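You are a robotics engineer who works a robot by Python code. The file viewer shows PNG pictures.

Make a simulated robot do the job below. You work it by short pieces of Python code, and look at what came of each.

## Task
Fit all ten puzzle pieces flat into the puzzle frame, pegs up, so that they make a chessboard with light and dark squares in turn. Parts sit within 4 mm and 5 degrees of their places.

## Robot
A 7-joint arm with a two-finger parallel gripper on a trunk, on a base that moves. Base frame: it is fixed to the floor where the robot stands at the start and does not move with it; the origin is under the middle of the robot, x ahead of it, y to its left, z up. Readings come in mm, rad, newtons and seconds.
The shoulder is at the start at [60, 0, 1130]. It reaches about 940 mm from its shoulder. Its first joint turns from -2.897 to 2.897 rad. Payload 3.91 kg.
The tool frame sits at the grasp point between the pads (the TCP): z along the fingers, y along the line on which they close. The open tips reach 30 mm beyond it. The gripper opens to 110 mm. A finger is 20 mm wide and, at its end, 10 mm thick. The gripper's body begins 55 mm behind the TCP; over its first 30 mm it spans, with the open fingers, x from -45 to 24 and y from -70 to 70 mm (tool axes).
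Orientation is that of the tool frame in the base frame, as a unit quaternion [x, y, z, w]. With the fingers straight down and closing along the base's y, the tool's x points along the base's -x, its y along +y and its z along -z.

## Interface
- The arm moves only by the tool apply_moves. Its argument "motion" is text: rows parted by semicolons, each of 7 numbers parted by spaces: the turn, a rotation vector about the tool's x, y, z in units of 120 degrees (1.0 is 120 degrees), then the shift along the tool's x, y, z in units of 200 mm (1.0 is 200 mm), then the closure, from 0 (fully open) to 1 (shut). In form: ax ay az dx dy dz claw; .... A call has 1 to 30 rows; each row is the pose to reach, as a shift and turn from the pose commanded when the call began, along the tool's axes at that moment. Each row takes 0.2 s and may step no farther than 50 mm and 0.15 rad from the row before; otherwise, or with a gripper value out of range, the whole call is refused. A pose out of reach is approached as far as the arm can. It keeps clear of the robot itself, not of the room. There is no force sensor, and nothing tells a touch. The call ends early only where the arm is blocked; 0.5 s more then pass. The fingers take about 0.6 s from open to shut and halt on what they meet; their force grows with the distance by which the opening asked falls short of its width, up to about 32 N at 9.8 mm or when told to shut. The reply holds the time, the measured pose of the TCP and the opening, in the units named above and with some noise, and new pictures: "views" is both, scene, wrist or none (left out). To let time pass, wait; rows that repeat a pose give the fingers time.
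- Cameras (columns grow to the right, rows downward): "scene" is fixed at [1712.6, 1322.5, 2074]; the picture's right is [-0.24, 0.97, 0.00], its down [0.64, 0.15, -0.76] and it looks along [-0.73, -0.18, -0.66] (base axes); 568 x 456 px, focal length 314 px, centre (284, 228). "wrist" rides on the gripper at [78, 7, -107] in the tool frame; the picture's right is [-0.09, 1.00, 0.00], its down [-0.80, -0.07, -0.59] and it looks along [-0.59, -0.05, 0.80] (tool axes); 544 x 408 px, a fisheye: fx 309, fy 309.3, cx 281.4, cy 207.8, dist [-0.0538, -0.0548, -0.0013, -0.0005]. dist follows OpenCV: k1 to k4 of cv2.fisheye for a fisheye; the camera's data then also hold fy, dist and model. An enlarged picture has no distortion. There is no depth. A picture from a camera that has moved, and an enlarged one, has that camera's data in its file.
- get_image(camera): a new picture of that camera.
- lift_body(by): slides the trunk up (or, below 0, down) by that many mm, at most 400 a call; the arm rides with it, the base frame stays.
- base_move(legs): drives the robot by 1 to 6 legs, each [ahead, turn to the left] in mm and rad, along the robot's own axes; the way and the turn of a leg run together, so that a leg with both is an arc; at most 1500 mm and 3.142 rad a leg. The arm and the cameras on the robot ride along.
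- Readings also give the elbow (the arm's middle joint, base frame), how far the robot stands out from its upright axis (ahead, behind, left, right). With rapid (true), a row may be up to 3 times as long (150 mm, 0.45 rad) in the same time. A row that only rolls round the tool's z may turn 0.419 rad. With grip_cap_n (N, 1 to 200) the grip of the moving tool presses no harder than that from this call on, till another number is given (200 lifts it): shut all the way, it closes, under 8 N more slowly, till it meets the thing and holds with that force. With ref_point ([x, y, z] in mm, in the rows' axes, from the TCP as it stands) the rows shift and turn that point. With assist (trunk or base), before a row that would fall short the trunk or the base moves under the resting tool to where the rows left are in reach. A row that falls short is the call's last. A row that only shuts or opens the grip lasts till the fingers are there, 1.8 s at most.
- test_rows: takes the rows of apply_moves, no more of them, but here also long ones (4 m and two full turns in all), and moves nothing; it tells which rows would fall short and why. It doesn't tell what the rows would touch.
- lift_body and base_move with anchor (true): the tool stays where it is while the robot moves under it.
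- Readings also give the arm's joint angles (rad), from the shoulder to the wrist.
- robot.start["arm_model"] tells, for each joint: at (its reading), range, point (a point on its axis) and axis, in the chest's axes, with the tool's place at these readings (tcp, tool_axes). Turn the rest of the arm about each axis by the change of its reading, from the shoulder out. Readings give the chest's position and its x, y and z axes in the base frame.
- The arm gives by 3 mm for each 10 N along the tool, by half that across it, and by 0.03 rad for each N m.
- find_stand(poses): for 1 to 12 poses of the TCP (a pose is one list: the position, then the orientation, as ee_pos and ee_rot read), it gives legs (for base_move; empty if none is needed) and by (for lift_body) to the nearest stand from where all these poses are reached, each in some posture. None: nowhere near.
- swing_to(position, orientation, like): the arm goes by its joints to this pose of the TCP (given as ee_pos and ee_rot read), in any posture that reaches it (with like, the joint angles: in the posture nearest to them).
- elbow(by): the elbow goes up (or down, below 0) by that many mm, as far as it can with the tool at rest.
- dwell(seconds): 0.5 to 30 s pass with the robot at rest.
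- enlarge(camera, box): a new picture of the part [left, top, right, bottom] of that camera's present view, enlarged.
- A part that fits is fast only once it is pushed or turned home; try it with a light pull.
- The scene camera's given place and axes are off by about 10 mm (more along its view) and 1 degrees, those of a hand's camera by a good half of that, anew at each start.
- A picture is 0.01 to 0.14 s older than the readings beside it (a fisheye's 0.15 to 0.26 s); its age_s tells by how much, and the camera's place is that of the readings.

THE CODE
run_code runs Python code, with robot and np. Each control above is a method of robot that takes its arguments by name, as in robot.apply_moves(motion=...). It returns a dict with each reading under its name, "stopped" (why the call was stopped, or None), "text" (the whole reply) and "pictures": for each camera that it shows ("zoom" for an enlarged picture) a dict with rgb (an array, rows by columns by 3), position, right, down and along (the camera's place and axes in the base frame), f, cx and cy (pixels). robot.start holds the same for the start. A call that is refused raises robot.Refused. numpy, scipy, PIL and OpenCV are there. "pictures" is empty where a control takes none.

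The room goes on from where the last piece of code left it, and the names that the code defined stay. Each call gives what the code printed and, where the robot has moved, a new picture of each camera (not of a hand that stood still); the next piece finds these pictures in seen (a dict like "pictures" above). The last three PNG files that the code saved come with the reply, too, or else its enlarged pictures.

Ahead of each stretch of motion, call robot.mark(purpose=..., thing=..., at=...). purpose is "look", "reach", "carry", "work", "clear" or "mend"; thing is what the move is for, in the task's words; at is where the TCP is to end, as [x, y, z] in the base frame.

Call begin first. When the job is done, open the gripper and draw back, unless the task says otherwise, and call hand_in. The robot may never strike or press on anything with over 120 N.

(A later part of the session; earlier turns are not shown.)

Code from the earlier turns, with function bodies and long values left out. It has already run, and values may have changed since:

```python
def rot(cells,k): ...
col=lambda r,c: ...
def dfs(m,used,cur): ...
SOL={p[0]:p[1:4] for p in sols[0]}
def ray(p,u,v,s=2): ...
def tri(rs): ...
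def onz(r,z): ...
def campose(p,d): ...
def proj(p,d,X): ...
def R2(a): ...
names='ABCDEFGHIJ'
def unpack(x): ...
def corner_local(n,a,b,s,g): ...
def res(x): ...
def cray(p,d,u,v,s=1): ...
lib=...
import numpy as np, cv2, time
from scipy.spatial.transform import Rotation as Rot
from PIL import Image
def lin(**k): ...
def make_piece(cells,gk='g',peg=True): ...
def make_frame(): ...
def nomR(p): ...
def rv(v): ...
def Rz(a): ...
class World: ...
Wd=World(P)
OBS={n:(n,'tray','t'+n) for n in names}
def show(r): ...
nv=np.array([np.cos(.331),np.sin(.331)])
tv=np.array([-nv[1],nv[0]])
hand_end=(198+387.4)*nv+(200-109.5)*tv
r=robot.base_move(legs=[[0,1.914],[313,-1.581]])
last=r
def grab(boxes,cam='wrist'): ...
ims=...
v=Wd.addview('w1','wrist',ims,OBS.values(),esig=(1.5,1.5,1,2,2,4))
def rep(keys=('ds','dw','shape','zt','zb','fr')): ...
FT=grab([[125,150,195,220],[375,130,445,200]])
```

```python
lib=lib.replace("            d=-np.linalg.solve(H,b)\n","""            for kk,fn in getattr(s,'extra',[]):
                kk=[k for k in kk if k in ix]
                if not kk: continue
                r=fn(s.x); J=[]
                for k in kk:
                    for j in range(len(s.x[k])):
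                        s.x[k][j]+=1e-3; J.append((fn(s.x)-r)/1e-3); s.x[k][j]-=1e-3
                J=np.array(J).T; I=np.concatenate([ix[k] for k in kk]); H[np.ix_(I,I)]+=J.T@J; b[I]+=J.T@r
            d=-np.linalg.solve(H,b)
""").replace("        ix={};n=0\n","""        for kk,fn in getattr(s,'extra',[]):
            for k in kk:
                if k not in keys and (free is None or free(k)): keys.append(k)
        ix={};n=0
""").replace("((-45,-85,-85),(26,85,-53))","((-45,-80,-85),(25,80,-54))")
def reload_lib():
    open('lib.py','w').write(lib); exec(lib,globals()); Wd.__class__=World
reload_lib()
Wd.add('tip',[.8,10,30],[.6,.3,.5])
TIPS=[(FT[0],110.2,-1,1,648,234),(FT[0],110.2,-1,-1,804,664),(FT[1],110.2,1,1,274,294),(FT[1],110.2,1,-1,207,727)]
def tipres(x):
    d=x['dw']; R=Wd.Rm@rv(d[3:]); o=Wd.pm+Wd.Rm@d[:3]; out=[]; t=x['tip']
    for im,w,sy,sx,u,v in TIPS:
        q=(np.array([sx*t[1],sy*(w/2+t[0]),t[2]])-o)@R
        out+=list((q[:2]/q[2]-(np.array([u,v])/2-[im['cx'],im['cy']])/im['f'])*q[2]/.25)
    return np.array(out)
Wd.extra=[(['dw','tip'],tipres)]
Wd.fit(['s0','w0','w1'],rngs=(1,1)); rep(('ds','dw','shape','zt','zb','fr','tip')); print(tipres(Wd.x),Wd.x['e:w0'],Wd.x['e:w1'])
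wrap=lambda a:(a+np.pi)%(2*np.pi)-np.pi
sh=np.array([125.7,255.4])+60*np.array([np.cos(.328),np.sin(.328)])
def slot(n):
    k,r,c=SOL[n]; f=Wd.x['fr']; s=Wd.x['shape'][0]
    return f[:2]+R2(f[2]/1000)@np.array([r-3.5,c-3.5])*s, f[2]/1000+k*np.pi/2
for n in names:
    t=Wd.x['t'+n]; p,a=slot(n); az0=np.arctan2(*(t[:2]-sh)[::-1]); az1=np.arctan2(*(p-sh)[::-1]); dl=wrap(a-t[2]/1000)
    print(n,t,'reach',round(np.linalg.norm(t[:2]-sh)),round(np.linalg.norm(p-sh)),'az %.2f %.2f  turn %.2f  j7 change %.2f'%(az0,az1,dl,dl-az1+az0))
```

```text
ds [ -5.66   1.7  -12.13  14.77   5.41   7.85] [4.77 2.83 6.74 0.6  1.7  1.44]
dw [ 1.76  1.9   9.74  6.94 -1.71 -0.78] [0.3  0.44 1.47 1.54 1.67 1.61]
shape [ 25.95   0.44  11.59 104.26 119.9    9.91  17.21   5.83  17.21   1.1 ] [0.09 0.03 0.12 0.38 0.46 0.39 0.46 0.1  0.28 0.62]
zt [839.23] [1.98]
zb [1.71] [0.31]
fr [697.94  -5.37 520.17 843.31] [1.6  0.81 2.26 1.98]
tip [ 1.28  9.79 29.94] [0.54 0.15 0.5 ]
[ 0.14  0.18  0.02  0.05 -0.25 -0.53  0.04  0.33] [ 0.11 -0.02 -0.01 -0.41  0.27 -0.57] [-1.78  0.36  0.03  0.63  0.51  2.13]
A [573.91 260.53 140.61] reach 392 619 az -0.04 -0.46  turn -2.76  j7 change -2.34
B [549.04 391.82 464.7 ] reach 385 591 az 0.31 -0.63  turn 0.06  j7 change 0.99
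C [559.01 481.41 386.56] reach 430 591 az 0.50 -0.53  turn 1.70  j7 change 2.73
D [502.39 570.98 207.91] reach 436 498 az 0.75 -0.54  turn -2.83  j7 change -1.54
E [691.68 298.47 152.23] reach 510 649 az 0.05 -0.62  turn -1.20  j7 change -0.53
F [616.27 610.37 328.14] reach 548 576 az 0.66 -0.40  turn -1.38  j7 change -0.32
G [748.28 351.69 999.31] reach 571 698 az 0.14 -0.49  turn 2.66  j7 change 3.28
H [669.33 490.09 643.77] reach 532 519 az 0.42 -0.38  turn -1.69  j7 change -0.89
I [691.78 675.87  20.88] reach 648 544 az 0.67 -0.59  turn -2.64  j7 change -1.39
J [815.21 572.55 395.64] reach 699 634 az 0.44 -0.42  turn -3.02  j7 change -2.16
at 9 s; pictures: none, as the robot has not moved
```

```python
def Rtool(psi): return Rz(psi)@np.diag([-1.,1,-1])
cmd=dict(p=np.array([528.14,275.75,1099.0]),psi=0.3307,c=0.)
LOG=[]
def rows_text(path):
    R0=Rtool(cmd['psi']); out=[]; pp,ps=cmd['p'],cmd['psi']
    for p,psi,c in path:
        assert np.linalg.norm(p-pp)<49.9 and abs(psi-ps)<.1499,(p,pp,psi,ps); pp,ps=p,psi
        d=R0.T@(p-cmd['p'])/200; a=-(psi-cmd['psi'])/(2*np.pi/3)
        out.append(f"0 0 {a:.6f} {d[0]:.6f} {d[1]:.6f} {d[2]:.6f} {c:.4f}")
    return '; '.join(out)
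def run(path,views='none',test=True,**kw):
    global last
    assert len(path)<=30,len(path)
    m=rows_text(path)
    if test:
        t=robot.test_rows(motion=m)['text']
        if 'every row is in reach' not in t: raise RuntimeError(t)
    r=robot.apply_moves(motion=m,views=views,**kw); last=r
    cmd.update(p=np.array(path[-1][0],float),psi=path[-1][1],c=path[-1][2])
    LOG.append((dict(cmd),{k:v for k,v in r.items() if k not in('pictures','text')}))
    print(len(path),'rows; cmd',cmd['p'],round(cmd['psi'],4),'| ee',r['ee_pos'],r['ee_rot'],'w',r['grip_width'],'t',r['clock'],'q',r['joint angles'],'chest',r['chest position'],'stopped',r['stopped'],{k:v for k,v in r.items() if 'short' in k})
    if r['stopped']: raise RuntimeError(r['text'])
    return r
SS=lambda t:(lambda u:u*u*(3-2*u))(np.clip(t,0,1))
def ramp(dist,ang,vmax=44,wmax=.146):
    for n in range(2,40):
        w=np.minimum(1,np.minimum(np.arange(n)+.6,np.arange(n)[::-1]+.5)/2.); w/=w.sum()
        if dist*w.max()<=vmax and abs(ang)*w.max()<=wmax: return np.cumsum(w)
claw=lambda w:1-w/110.
def transfer(p1,psi1,ztop,c1=None,pre=2,post=2,up=4,down=4,p0=None):
    p0=cmd['p'] if p0 is None else p0; psi0=cmd['psi']; c0=cmd['c']; c1=c0 if c1 is None else c1; p1=np.array(p1,float)
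    h=np.r_[np.zeros(pre),ramp(np.linalg.norm((p1-p0)[:2]),psi1-psi0),np.ones(post)]; N=len(h); path=[]
    for k in range(1,N+1):
        p=p0+(p1-p0)*h[k-1]; p[2]=p0[2]+(ztop-p0[2])*SS(k/up)+(p1[2]-ztop)*SS((k-(N-down))/down)
        path.append((p,psi0+(psi1-psi0)*h[k-1],c0+(c1-c0)*min(1,2*h[k-1])))
    return path
t=Wd.x['tF']; p1=np.array([t[0],t[1],Wd.x['zt'][0]+62]); psi1=t[2]/1000
h=np.r_[ramp(np.linalg.norm((p1-cmd['p'])[:2]),0,vmax=39),1,1]; N=len(h)
path=[]
for k in range(N):
    p=cmd['p']+(p1-cmd['p'])*h[k]; p[2]=cmd['p'][2]+(p1[2]-cmd['p'][2])*SS((k+1)/N)
    path.append((p,cmd['psi']+(psi1-cmd['psi'])*h[k],claw(32)*min(1,(k+1)/8)))
robot.mark(purpose='reach',thing='puzzle piece F, by its peg',at=[float(t[0]),float(t[1]),float(Wd.x['zt'][0]+33)])
r=run(path)
BOX=[[130,50,290,210],[270,50,430,210],[130,130,290,290],[270,130,430,290],[110,10,450,300]]
def look(vid,boxes=BOX,esig=(.4,.4,.4,1.5,1.5,1.5)):
    time.sleep(.4); ims=grab(boxes); v=Wd.addview(vid,'wrist',ims,OBS.values(),w=last['grip_width'],esig=esig); v['cmd']=dict(cmd)
    e=Rot.from_matrix(v['Rt']@Rtool(cmd['psi']).T).as_rotvec()*1000
    print(vid,'cam-derived tcp - cmd',v['pt']-cmd['p'],e,' ee-cmd',np.array(last['ee_pos'])-cmd['p'],'f',[round(i['f']) for i in ims]); return v
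v=look('hF')
Wd.fit(['hF'],list(Wd.views),rngs=(4,2,1,.7)); rep(); Wd.report('hF'); print([(i,Wd.x['e:'+i]) for i in('w0','w1','hF')],Wd.x['tF'])
Wd.draw('hF',4,'o1.png');Wd.draw('hF',0,'o2.png')
```

```text
13 rows; cmd [616.27 610.37 901.23] 0.3281 | ee [615.7, 610.1, 901.3] [-0.162, 0.987, -0.002, -0.001] w 32.0 t 11.8 q [-0.321, 0.826, 0.012, 1.656, -0.019, 0.661, 0.346] chest [125.4, 255.4, 1130.0] stopped None {}
hF cam-derived tcp - cmd [-0.57  1.05  0.52] [-2.1  -2.51 -0.67]  ee-cmd [-0.57 -0.27  0.07] f [813, 819, 914, 919, 315]
ds [  1.61   1.22 -16.58  14.65   3.77   6.43] [1.72 1.87 2.11 0.56 0.92 0.72]
dw [ 1.57  2.11  9.8   8.36 -0.46 -1.88] [0.23 0.42 1.47 1.27 1.17 1.12]
shape [ 26.04   0.45  11.63 104.62 120.3    9.97  17.28   5.86  17.26   1.08] [0.03 0.03 0.11 0.18 0.22 0.39 0.46 0.1  0.27 0.64]
zt [838.02] [1.46]
zb [1.73] [0.31]
fr [698.63  -4.41 522.34 842.12] [0.97 0.53 1.23 1.47]
hF vis 353 C:43/0.20 D:45/0.13 F:9/0.17 H:125/0.08 I:12/0.07
[('w0', array([ 0.07, -0.03, -0.02, -0.54, -0.19,  0.18])), ('w1', array([-2.52,  1.9 ,  0.15,  0.62, -0.63,  2.74])), ('hF', array([ 0.1 , -0.11, -0.02, -0.27,  1.11, -0.24]))] [615.31 613.3  330.46]
at 12 s; pictures: scene, wrist, o1.png, o2.png
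```

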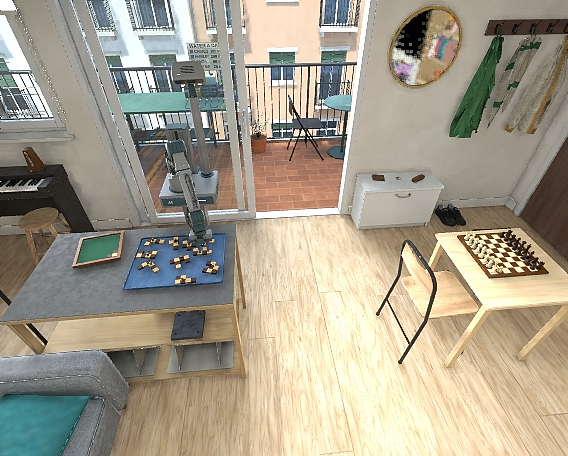

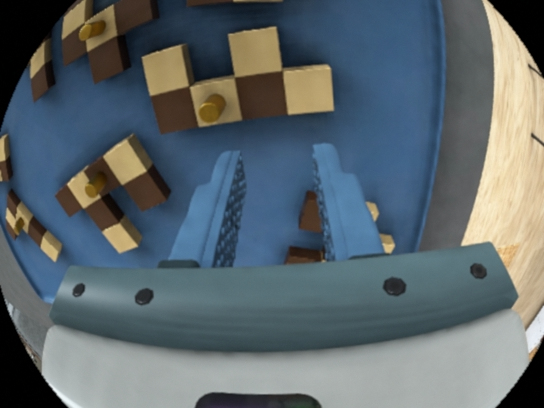

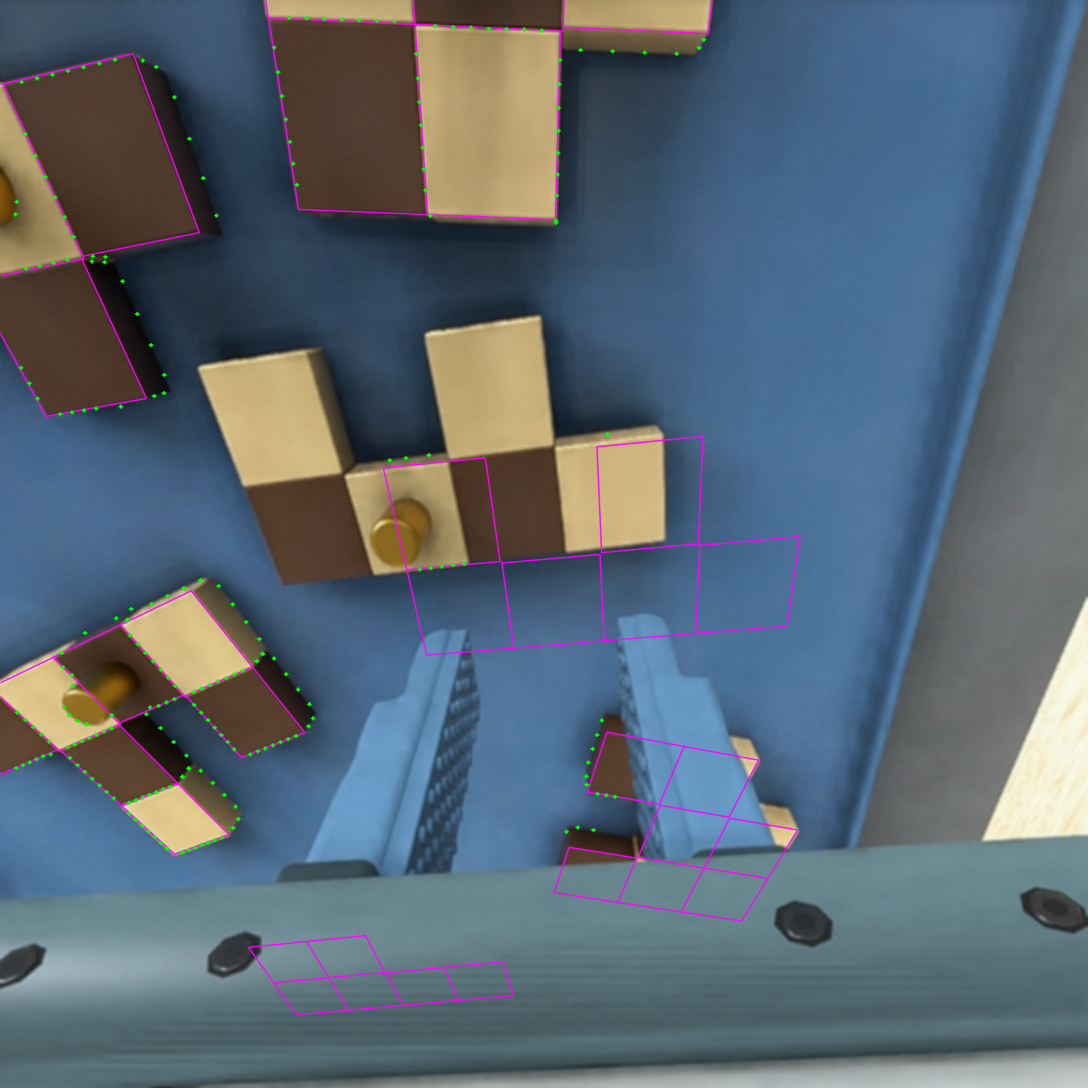

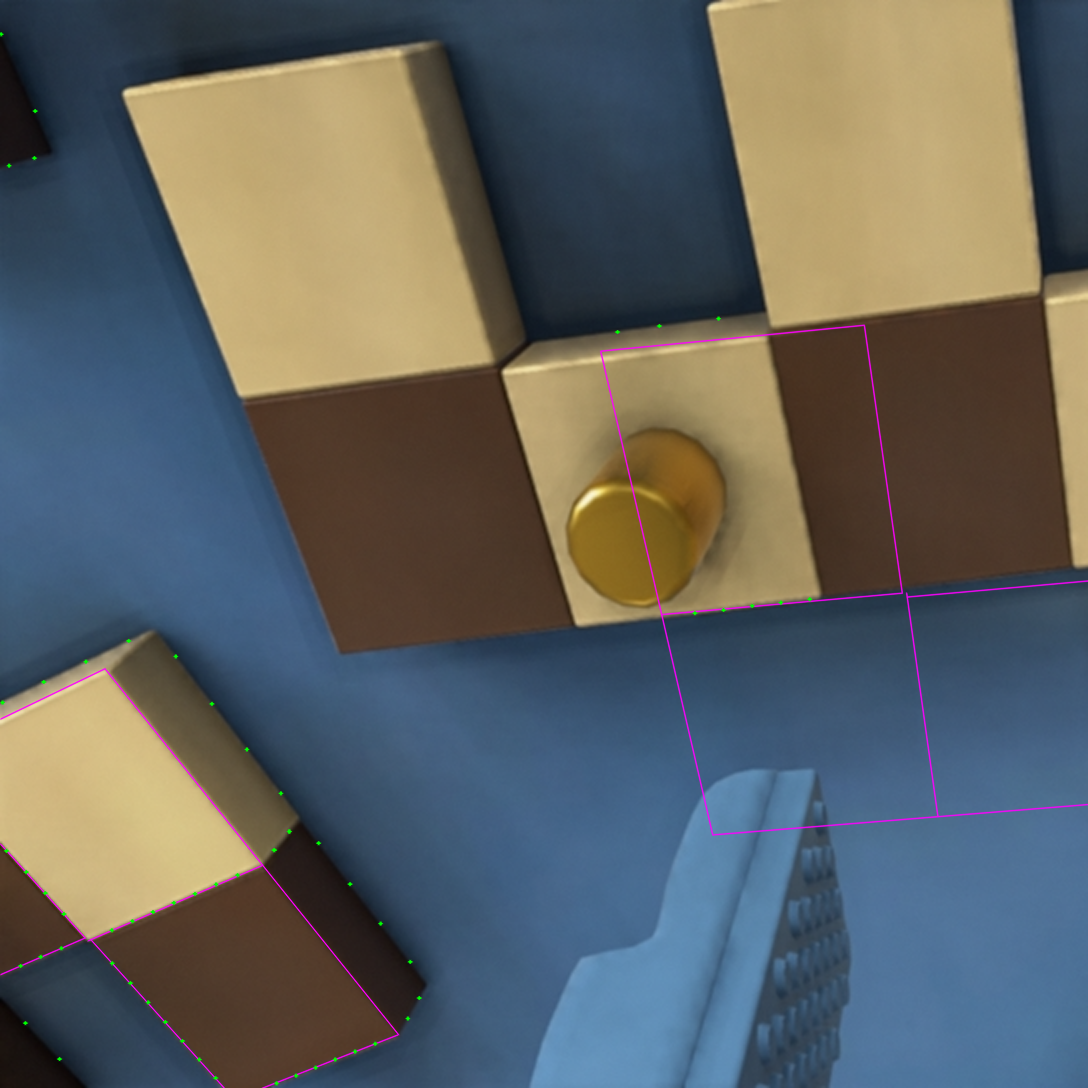

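```python
def vray(v,j,u,w,s=2):
    im=v['ims'][j]; o,R=Wd.cam(v,Wd.x); d=R@np.array([(u/s-im['cx'])/im['f'],(w/s-im['cy'])/im['f'],1]); return o,d/np.linalg.norm(d)
v=Wd.views['hF']; X=onz(vray(v,0,659,482),Wd.x['zt'][0]); print(X, X[:2]-Wd.x['tF'][:2])
Wd.add('tF2',[X[0],X[1],Wd.x['tF'][2]],100); OBS['F']=('F','tray','tF2'); v['obs']=list(OBS.values())
Wd.fit(['hF'],list(Wd.views),rngs=(3,2,1,.7)); rep(); Wd.report('hF'); print(Wd.x['tF'],Wd.x['tF2'])
SB=[[130,230,190,278],[175,228,235,276],[165,250,225,298],[68,222,128,270]]
Wd.addview('s1','scene',grab(SB,'scene'),OBS.values()); Wd.match(Wd.views['s1'],2); Wd.report('s1')
Wd.draw('hF',4,'o1.png');Wd.draw('s1',1,'o2.png');Wd.draw('s1',0,'o3.png'); del Wd.views['s1']
```

```text
[602.12 570.87 838.02] [-13.19 -42.43]
ds [  1.52   1.09 -16.54  14.6    3.78   6.46] [1.72 1.87 2.11 0.56 0.92 0.72]
dw [ 1.62  2.11  9.79  8.36 -0.72 -2.02] [0.23 0.42 1.47 1.27 1.16 1.12]
shape [ 26.04   0.43  11.61 104.61 120.3    9.96  17.27   5.83  17.29   1.08] [0.03 0.03 0.11 0.18 0.22 0.39 0.46 0.09 0.26 0.64]
zt [838.1] [1.46]
zb [1.72] [0.31]
fr [698.61  -4.43 522.3  842.19] [0.97 0.53 1.23 1.47]
hF vis 367 C:43/0.19 D:43/0.13 F:126/0.10 H:125/0.08 I:12/0.07
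[615.33 613.27 330.19] [602.46 571.66 359.07]
s1 vis 1658 A:112/0.12 B:109/0.13 C:122/0.15 D:53/0.13 E:146/0.10 F:122/0.11 G:128/0.11 H:136/0.08 I:148/0.09 J:128/0.11 fr:290/0.05 #:17/0.07
at 12 s; pictures: o1.png, o2.png, o3.png
```

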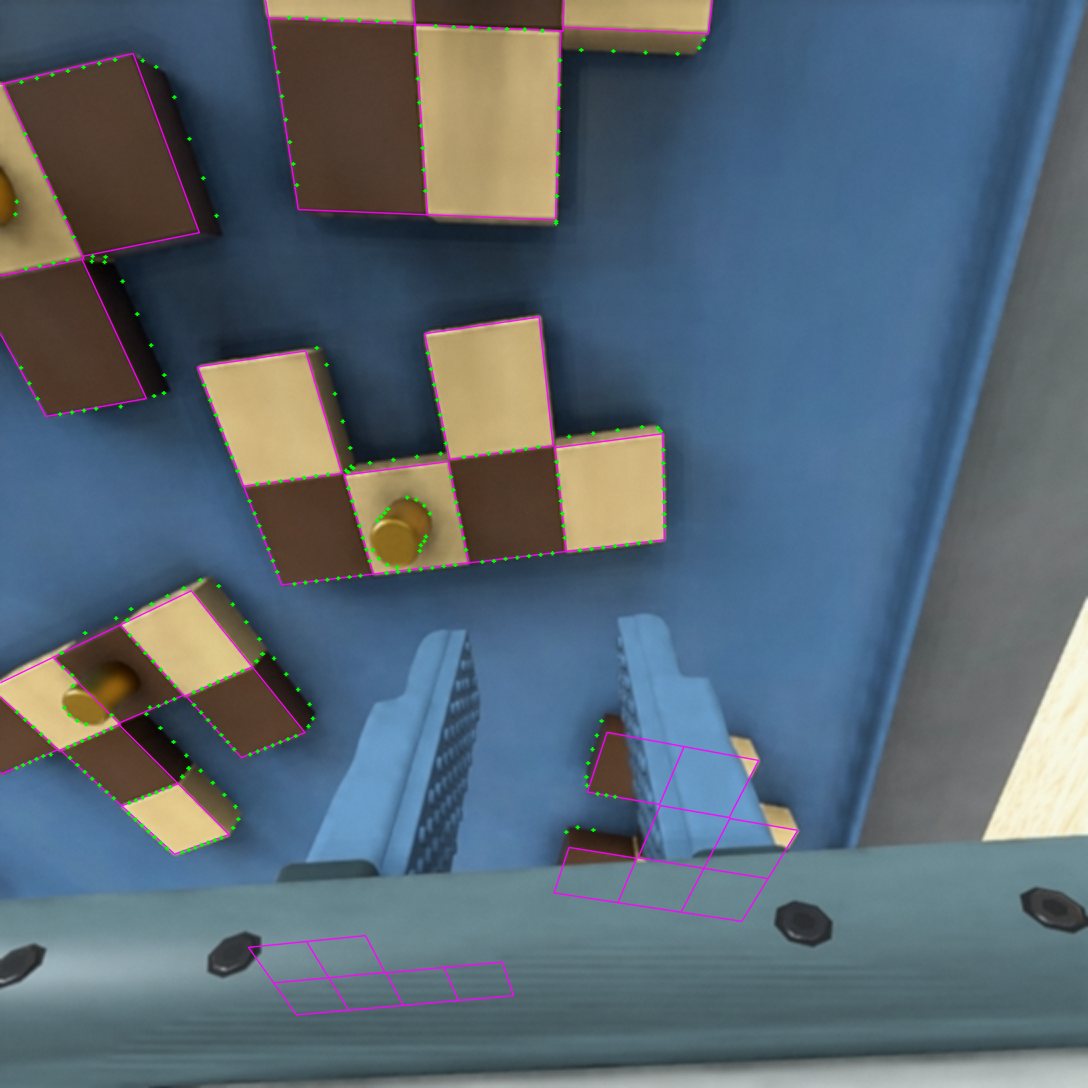

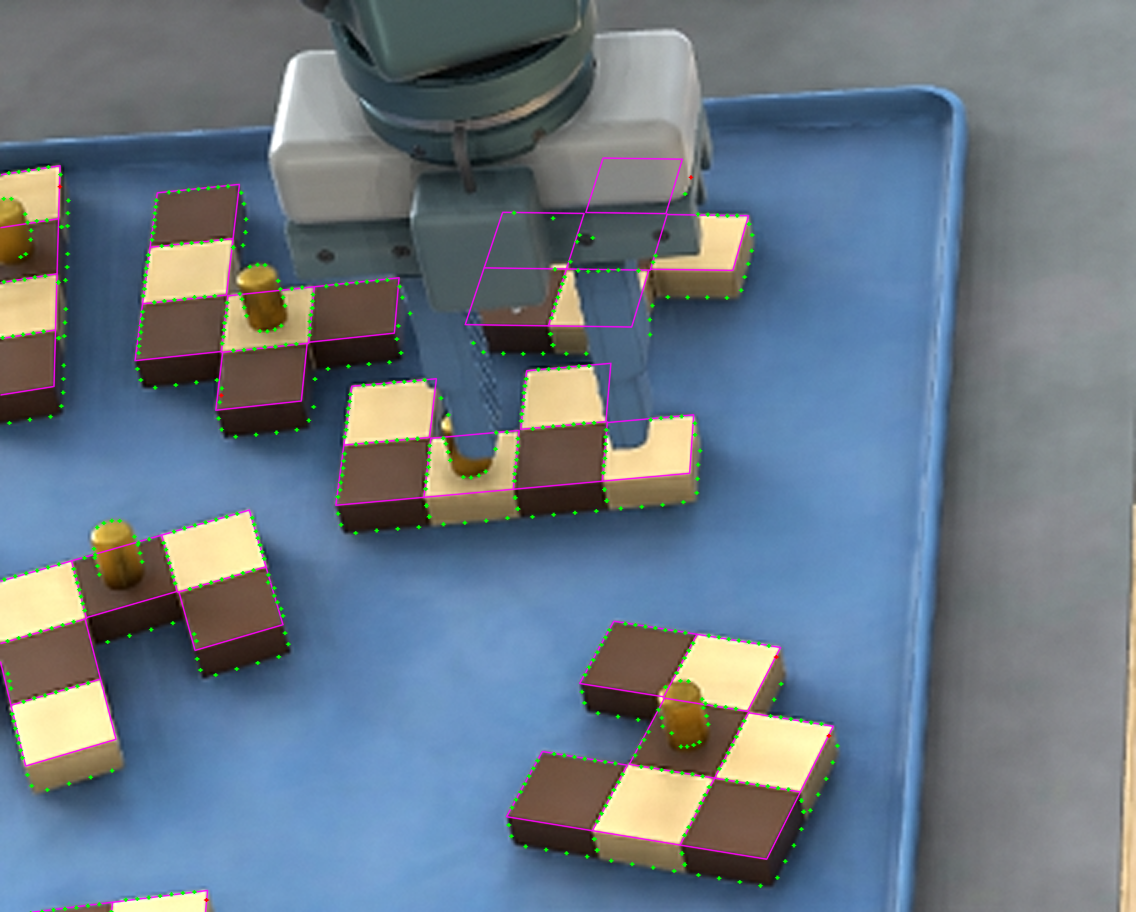

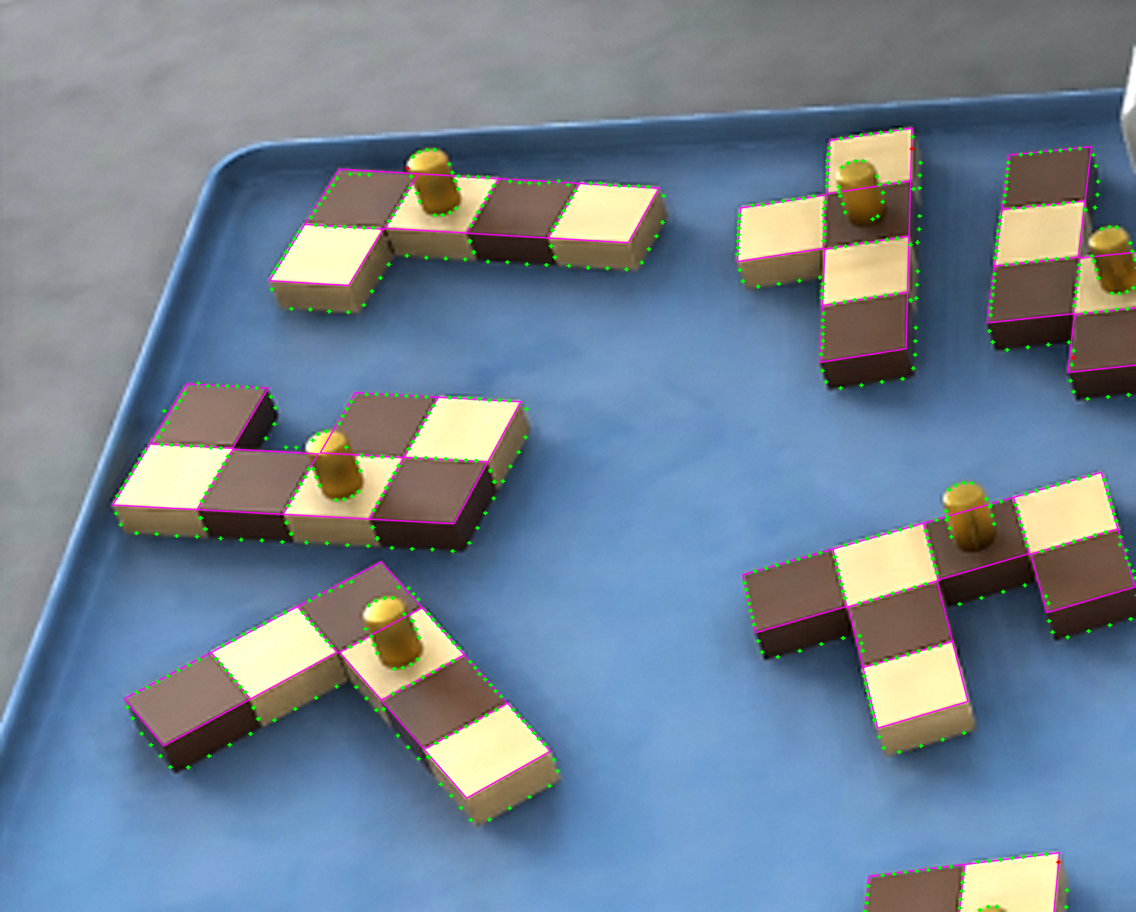

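```python
FT2=grab([[220,125,340,245]])
im=FT2[0]; a=cv2.resize(im['rgb'],None,fx=2,fy=2,interpolation=cv2.INTER_CUBIC).copy()
d=Wd.x['dw']; R=Wd.Rm@rv(d[3:]); o=Wd.pm+Wd.Rm@d[:3]; t=Wd.x['tip']
for sy in(-1,1):
    for sx in(-1,1):
        q=(np.array([sx*t[1],sy*(16+t[0]),t[2]])-o)@R; u=(q[:2]/q[2]*im['f']+[im['cx'],im['cy']])*2
        cv2.circle(a,(int(u[0]),int(u[1])),2,(255,0,0),-1); print(sy,sx,u)
Image.fromarray(a).save('o1.png')
FT3=grab([[215,140,265,190],[295,135,345,185]])
Image.fromarray(np.hstack([f['rgb'] for f in FT3])).save('o2.png')
for im,sy in zip(FT3,(-1,1)):
    for sx in(-1,1):
        q=(np.array([sx*t[1],sy*(16+t[0]),t[2]])-o)@R; print(sy,sx,(q[:2]/q[2]*im['f']+[im['cx'],im['cy']]),im['f'])
```

```text
-1 -1 [248.9  563.16]
-1 1 [191.65 249.5 ]
1 -1 [854.01 517.92]
1 1 [845.45 196.51]
-1 -1 [319.32 416.43] 2029.4
-1 1 [275.97 178.98] 2029.4
1 -1 [234.8  415.98] 2029.4
1 1 [228.31 172.66] 2029.4
at 12 s; pictures: o1.png, o2.png
```

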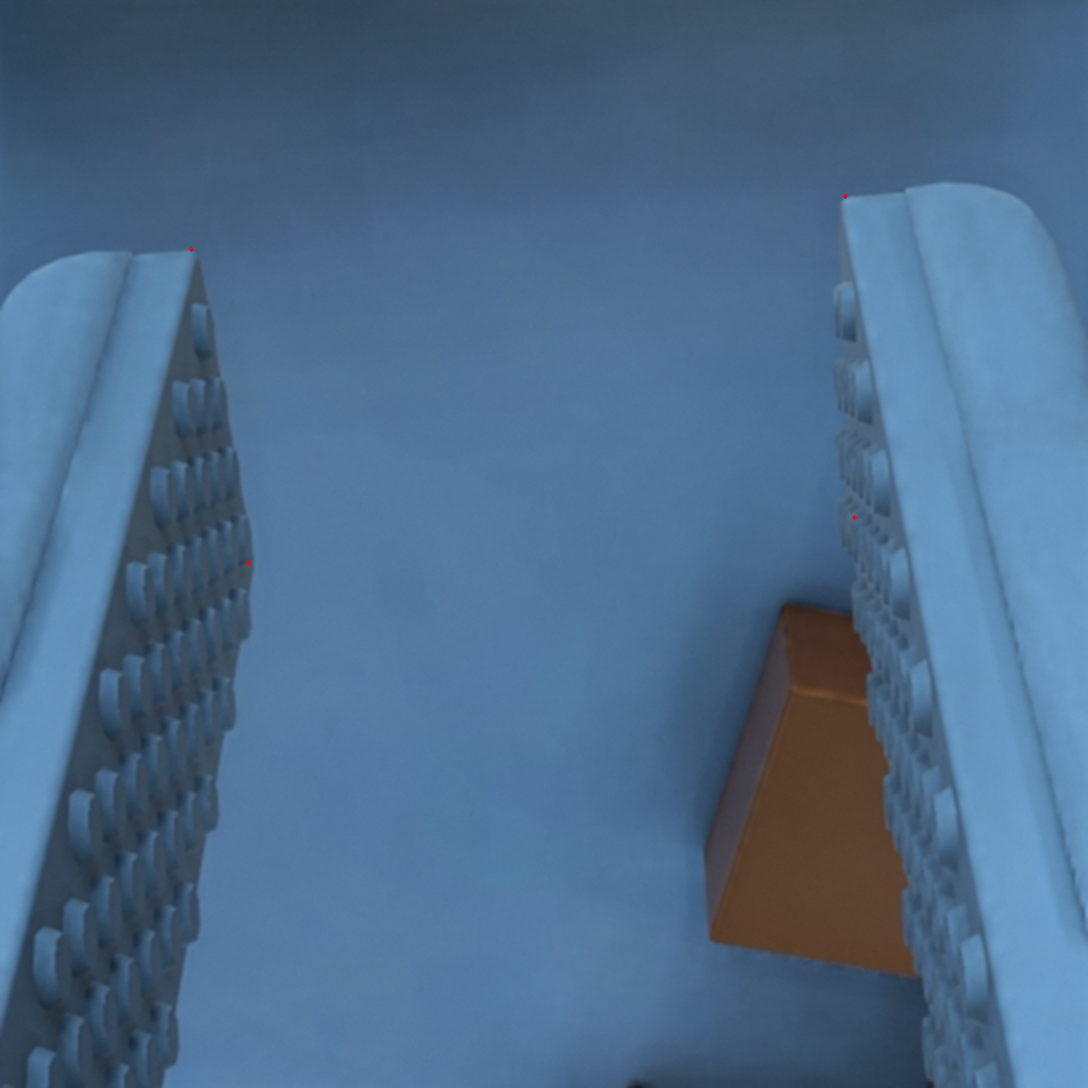

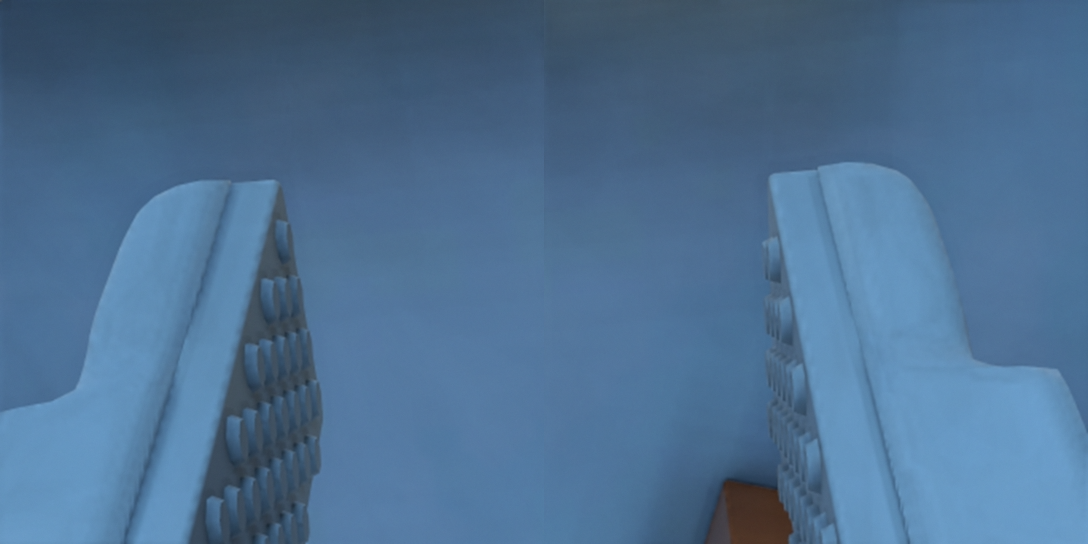

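```python
TIPS+=[(FT2[0],32.0,-1,1,196,251),(FT2[0],32.0,1,1,842,198)]
Wd.solve(list(Wd.views)); rep(('dw','shape','zt','zb','fr','tip'))
def toolpose(vid):
    Rt,pt=Wd.tool(Wd.views[vid],Wd.x); Rr=Rt@np.diag([-1.,1,-1]); return pt,np.arctan2(Rr[1,0],Rr[0,0])
pt,ps=toolpose('hF'); off=pt-cmd['p']; print(off,ps-cmd['psi'])
t=Wd.x['tF2']; p1=np.array([t[0],t[1],Wd.x['zt'][0]+33])-off; psi1=t[2]/1000
p0=cmd['p']; path=[]
for hh,zz in[(.2,.03),(.6,.12),(.92,.28),(1,.58),(1,.87),(1,1)]:
    p=p0+(p1-p0)*hh; p[2]=p0[2]+(p1[2]-p0[2])*zz; path.append((p,cmd['psi']+(psi1-cmd['psi'])*hh,cmd['c']))
path+=[(p1,psi1,cmd['c']),(p1,psi1,1.)]
robot.mark(purpose='reach',thing='puzzle piece F, by its peg',at=p1.tolist())
r=run(path)
def to_hand(n,vid,key):
    v=Wd.views[vid]; R,p=Wd.pose(OBS[n],v,Wd.x); Rt,pt=Wd.tool(v,Wd.x); Rr=np.diag([-1.,1,-1])@Rt.T@R; pl=Rt.T@(p-pt)
    Wd.add(key,[pl[0],0,pl[2],0,0,np.arctan2(Rr[1,0],Rr[0,0])*1000],[5,5,5,30,30,100]); OBS[n]=(n,'hand',key); v['obs']=list(OBS.values()); print('expected in hand',pl)
v=look('gF'); to_hand('F','gF','iF0')
Wd.fit(['gF'],list(Wd.views),rngs=(3,1.5,.7)); rep(); Wd.report('gF'); print(Wd.x['iF0'],Wd.sd['iF0'],Wd.x['e:gF'])
Wd.draw('gF',4,'o1.png')
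```

```text
dw [ 1.59  1.99 10.37  8.27 -0.66 -2.03] [0.21 0.38 0.83 1.27 1.15 1.12]
shape [ 26.04   0.43  11.61 104.63 120.31   9.97  17.28   5.84  17.29   1.02] [0.03 0.03 0.11 0.18 0.22 0.39 0.46 0.1  0.26 0.67]
zt [837.53] [0.93]
zb [1.72] [0.31]
fr [698.92  -4.45 522.35 841.64] [0.71 0.52 1.23 0.94]
tip [ 1.03  9.73 29.94] [0.23 0.12 0.5 ]
[-0.47  0.93  0.47] -0.0008385839375386062
8 rows; cmd [603.22 570.78 870.07] 0.3591 | ee [602.1, 571.5, 870.1] [-0.175, 0.985, -0.001, -0.001] w 10.6 t 13.9 q [-0.274, 0.831, 0.017, 1.782, -0.031, 0.532, 0.288] chest [125.4, 255.5, 1130.0] stopped None {}
gF cam-derived tcp - cmd [-1.75  0.17 -0.32] [-4.76 -0.58 -4.74]  ee-cmd [-1.12  0.72  0.03] f [813, 819, 914, 919, 315]
expected in hand [-1.5   0.42 32.21]
ds [  1.14   1.85 -14.39  14.73   3.49   6.24] [1.58 1.39 1.95 0.56 0.88 0.68]
dw [ 1.65  2.01 10.43  8.39 -1.01 -2.14] [0.2  0.37 0.82 1.14 1.07 1.04]
shape [ 26.02   0.44  11.61 104.53 120.22   9.94  17.25   5.84  17.29   1.07] [0.03 0.02 0.1  0.17 0.22 0.39 0.46 0.08 0.24 0.64]
zt [837.29] [0.88]
zb [1.72] [0.31]
fr [698.77  -4.45 522.67 841.39] [0.68 0.51 1.17 0.89]
gF vis 343 C:80/0.16 D:78/0.13 F:84/0.06 H:85/0.06
[-0.62  0.17 32.64  5.98 -6.82  8.58] [ 0.38  0.14  0.86  6.62 10.21  2.85] [ 0.24  0.66  0.52 -0.03 -0.18 -0.73]
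at 14 s; pictures: scene, wrist, o1.png
```

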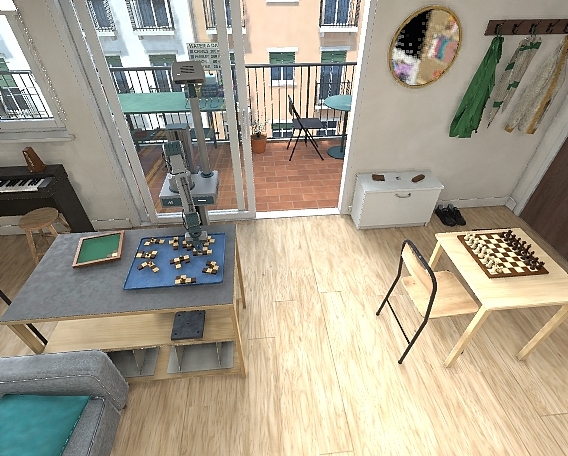

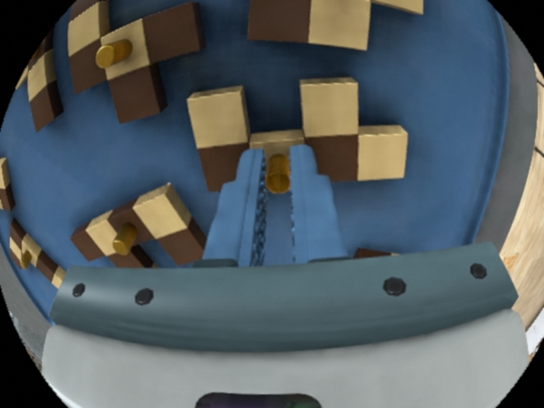

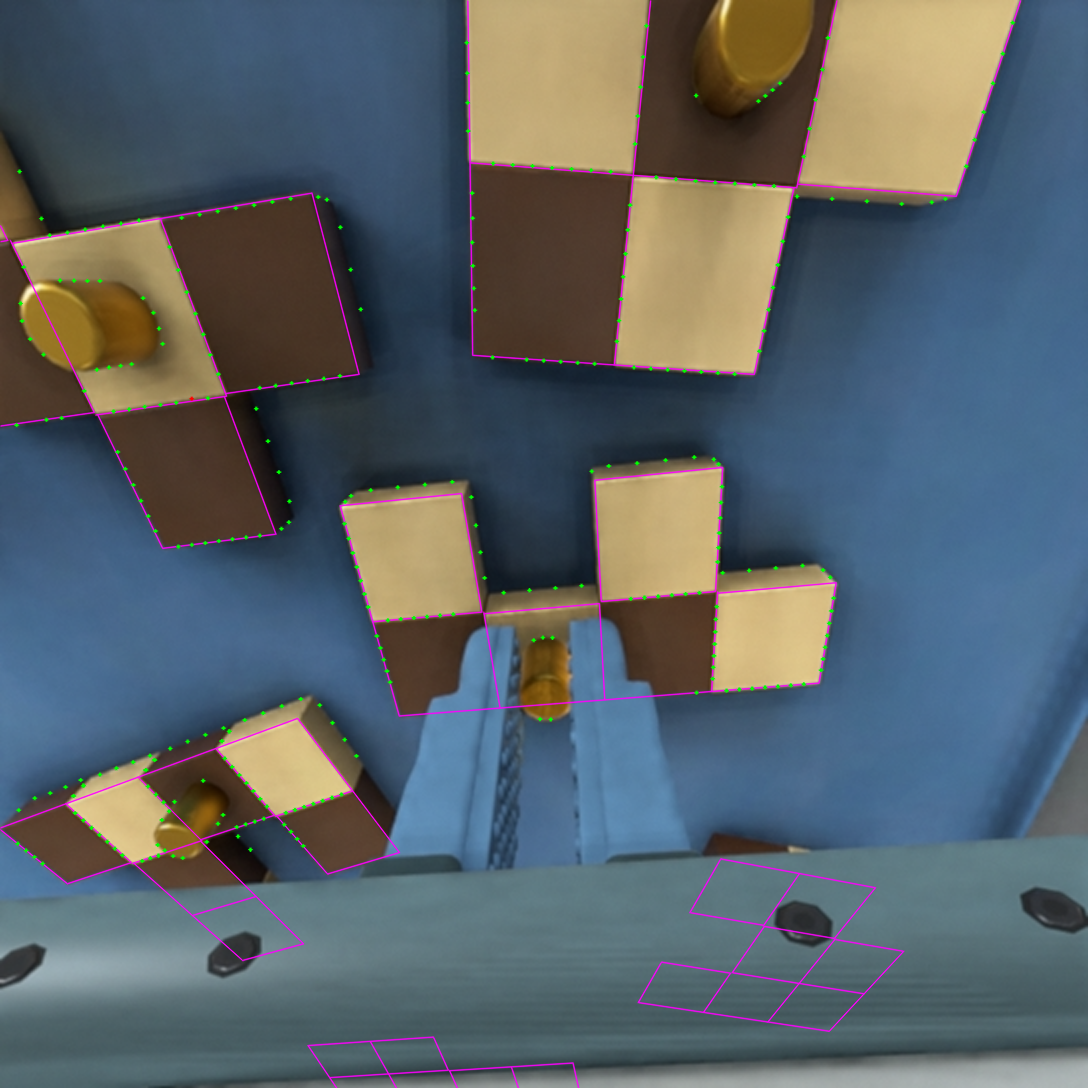

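```python
def nominal(n):
    k,r,c=SOL[n]; s=Wd.x['shape'][0]; return np.array([(r-3.5)*s,(c-3.5)*s,wrap(k*np.pi/2)])
def board2world(q,dz=0):
    f=Wd.x['fr']; return np.array([*(f[:2]+R2(f[2]/1000)@q[:2]),f[3]+Wd.x['zb'][0]+dz]),f[2]/1000+q[2]
def hand_goal(n,q,dz,psi_ref):
    h=Wd.x[OBS[n][2]]; p,a=board2world(q,dz); psi=psi_ref+wrap(a-h[5]/1000-psi_ref)
    return p-Rtool(psi)@h[:3],psi
def in_board(n,vid):
    v=Wd.views[vid]; ob=[o for o in v['obs'] if o[0]==n][0]; R,p=Wd.pose(ob,v,Wd.x); Rf,pf=Wd.pose(OBS['#'],v,Wd.x)
    Rr=Rf.T@R; pl=Rf.T@(p-pf); return np.array([pl[0],pl[1],np.arctan2(Rr[1,0],Rr[0,0])]),pl[2],Rr[:2,2]*1000
def err(n,vid,goal=None):
    q,z,tl=in_board(n,vid); g=nominal(n) if goal is None else goal; e=q-g; e[2]=wrap(e[2])
    print(f'{n} in {vid}: off x {e[0]:.2f} y {e[1]:.2f} yaw {e[2]*1000:.1f} mrad, z {z:.2f}, tilt {tl}'); return e,z
def rehand(n,key):
    Wd.add(key,Wd.x[OBS[n][2]],[2,1,1.5,15,20,50]); OBS[n]=(n,'hand',key)
HOV=16.5
p1,psi1=hand_goal('F',nominal('F'),HOV,-1.05)
robot.mark(purpose='carry',thing='puzzle piece F into the frame',at=(p1-[0,0,HOV]).tolist())
r=run(transfer(p1,psi1,935))
rehand('F','iF1'); v=look('pF',esig=(.6,.6,.5,1.5,1.5,1.5))
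Wd.fit(['pF'],list(Wd.views),rngs=(4,2,1,.7)); rep(); Wd.report('pF'); print(Wd.x['iF1'],Wd.sd['iF1'],Wd.x['e:pF']); err('F','pF')
Wd.draw('pF',4,'o1.png');Wd.draw('pF',1,'o2.png');Wd.draw('pF',3,'o3.png')
```

```text
19 rows; cmd [712.65  49.31 892.26] -1.0567 | ee [711.0, 48.1, 892.6] [0.505, 0.863, -0.001, 0.0] w 10.6 t 18.2 q [0.545, 0.915, -0.281, 1.541, 0.332, 0.733, 0.417] chest [125.4, 255.2, 1130.0] stopped None {}
pF cam-derived tcp - cmd [-1.12 -0.48 -0.21] [-2.31  0.45  1.53]  ee-cmd [-1.65 -1.21  0.34] f [813, 819, 914, 919, 315]
ds [  1.46   1.67 -14.57  14.66   3.34   5.96] [1.43 1.31 1.79 0.55 0.8  0.59]
dw [ 1.65  2.03 10.41  8.43 -1.12 -1.85] [0.18 0.34 0.66 1.07 0.99 0.95]
shape [ 26.03   0.44  11.61 104.41 120.31   9.71  17.04   5.84  17.3    0.23] [0.03 0.02 0.1  0.11 0.13 0.25 0.29 0.08 0.23 0.13]
zt [837.17] [0.74]
zb [1.86] [0.22]
fr [698.99  -4.45 523.2  841.16] [0.49 0.42 1.02 0.74]
pF vis 259 F:81/0.06 fr:133/0.03 #:39/0.11
[-0.79  0.03 32.9   6.19 -0.68  8.24] [0.32 0.13 0.71 6.12 9.48 2.76] [-0.24  0.09  0.38  0.36 -0.15 -1.57]
F in pF: off x -1.75 y 0.19 yaw -0.9 mrad, z 16.52, tilt [-4.95  2.28]
at 18 s; pictures: scene, wrist, o1.png, o2.png, o3.png
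```

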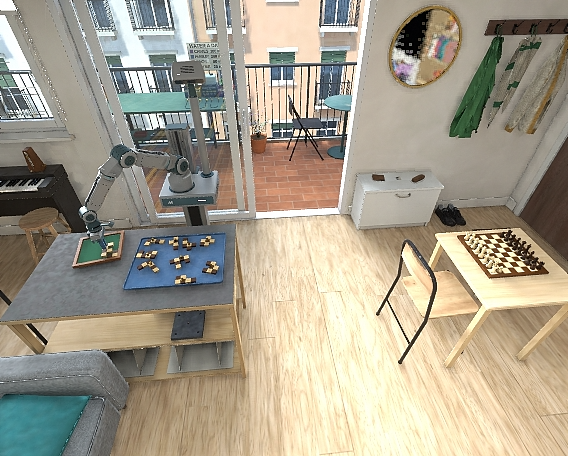

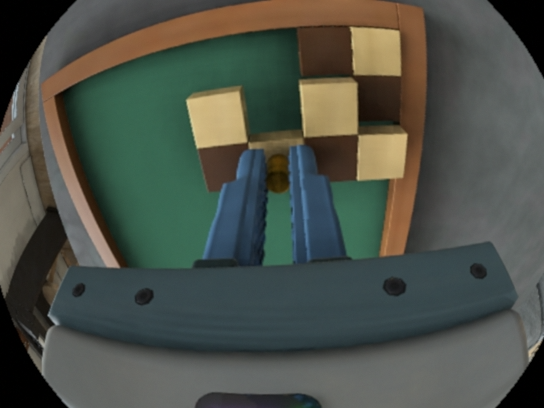

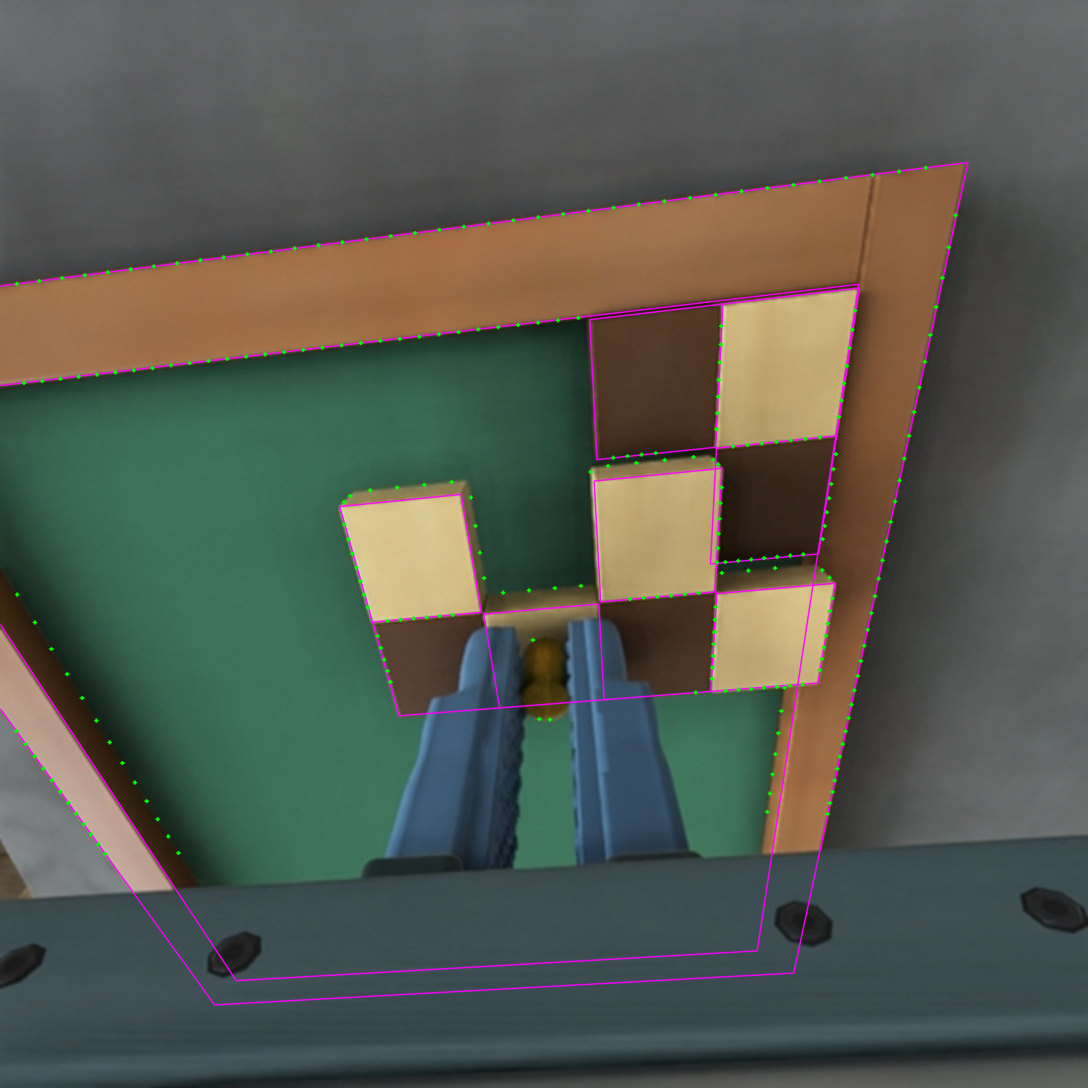

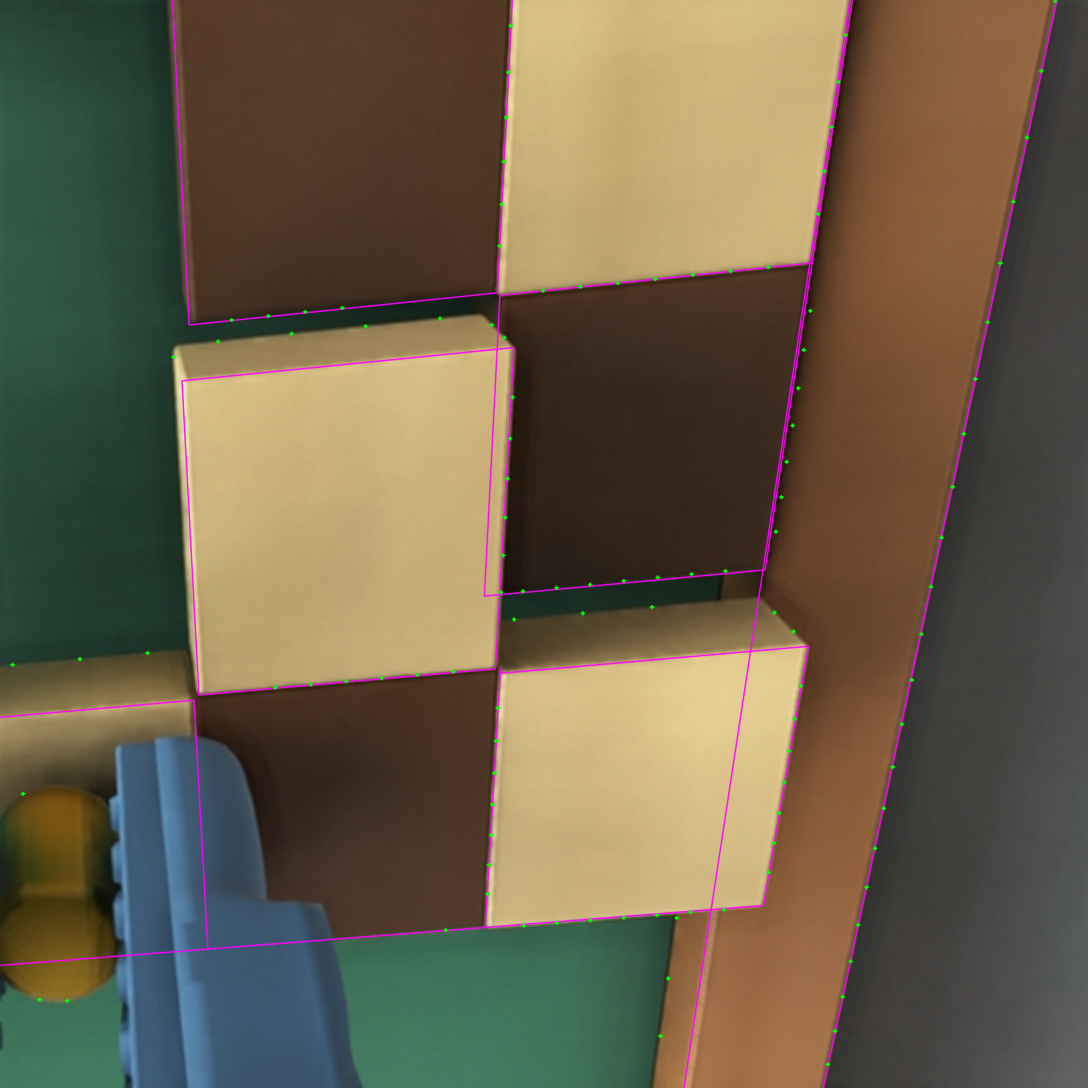

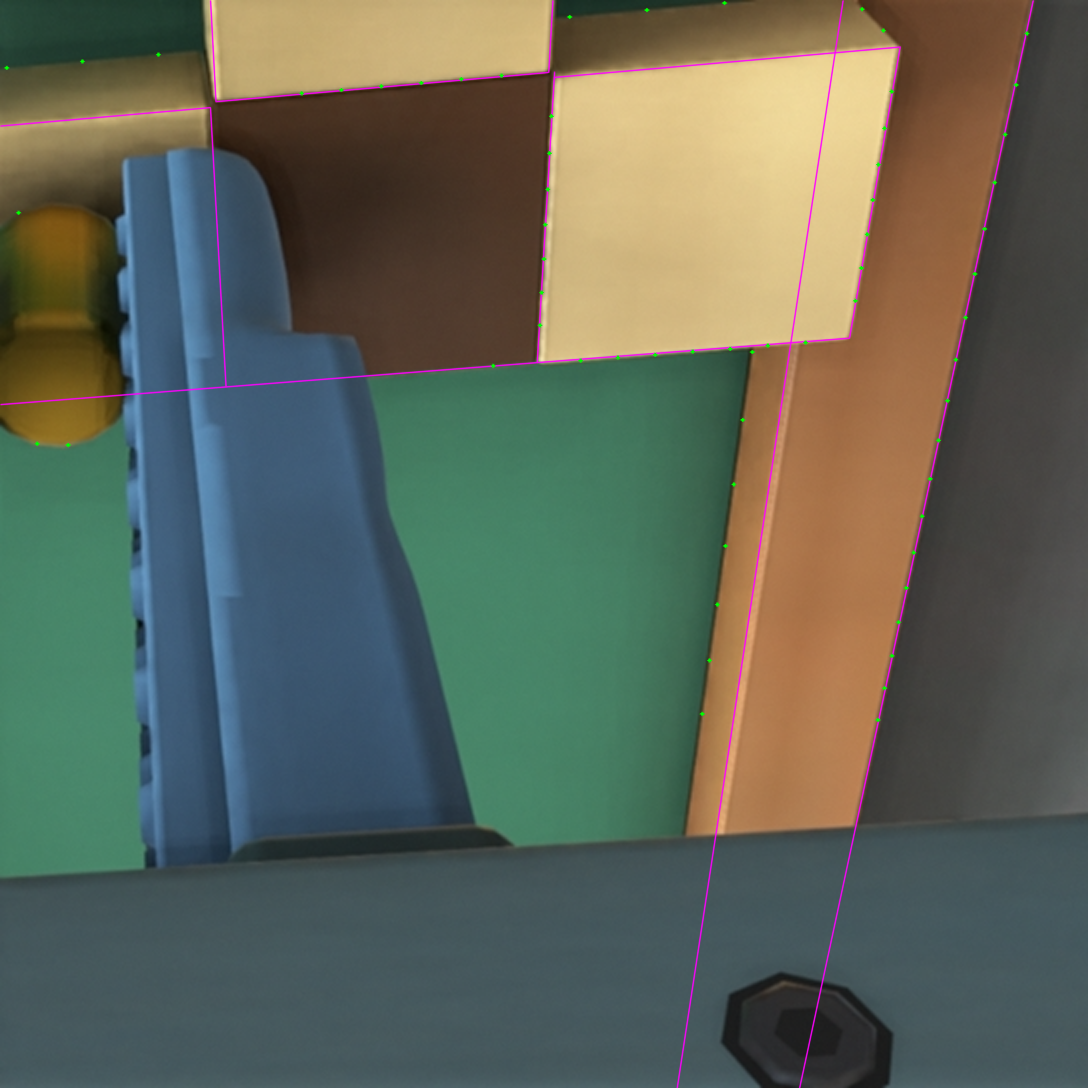

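```python
def corrected(n,vid,goal,dz):
    q,z,tl=in_board(n,vid); e=goal-q; e[2]=wrap(e[2]); d=R2(Wd.x['fr'][2]/1000)@e[:2]
    return cmd['p']+[d[0],d[1],dz-z],cmd['psi']+e[2]
def glide(p1,psi1,fr,frz=None,c=None):
    p0=cmd['p']; out=[]
    for i,a in enumerate(fr):
        p=p0+(p1-p0)*a
        if frz is not None: p[2]=p0[2]+(p1[2]-p0[2])*frz[i]
        out.append((p,cmd['psi']+(psi1-cmd['psi'])*a,cmd['c'] if c is None else c))
    return out
ES=(.6,.6,.5,1.5,1.5,1.5)
def recent(k=6): return list(Wd.views)
goal=nominal('F')+[-.2,-.2,0]
p1,psi1=corrected('F','pF',goal,12.8)
r=run(glide(p1,psi1,[.7,1],[.4,1]))
v=look('qF',esig=ES); Wd.fit(['qF'],list(Wd.views),rngs=(2,1,.7)); Wd.report('qF'); print(Wd.x['iF1'],Wd.x['e:qF']); err('F','qF',goal)
for i in('hF','gF','pF','qF'):
    pt,ps=toolpose(i); c=Wd.views[i]['cmd']; print(i,pt-c['p'],round(wrap(ps-c['psi'])*1000,1))
```

```text
2 rows; cmd [714.19  49.74 888.53] -1.0558 | ee [712.8, 49.2, 886.8] [0.505, 0.863, -0.001, 0.0] w 10.6 t 18.9 q [0.545, 0.923, -0.279, 1.536, 0.333, 0.731, 0.417] chest [125.6, 255.2, 1130.0] stopped None {}
qF cam-derived tcp - cmd [-1.71  0.18  0.7 ] [-2.22  0.7   0.24]  ee-cmd [-1.39 -0.54 -1.73] f [813, 819, 914, 919, 315]
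qF vis 265 F:83/0.06 fr:139/0.03 #:38/0.12
[-0.93  0.01 33.1   6.79  0.37  8.67] [-0.42 -0.62  0.35  0.01 -0.1  -0.14]
F in qF: off x -1.07 y 0.17 yaw 0.2 mrad, z 13.76, tilt [-5.17  1.31]
hF [-0.67  0.47 -0.05] 0.0
gF [-1.5   0.88  0.01] -5.0
pF [-1.12 -0.1   0.05] 0.1
qF [-2.14 -0.45  1.05] 0.1
at 19 s; pictures: scene, wrist, 073_zoom.png, 074_zoom.png, 075_zoom.png
```

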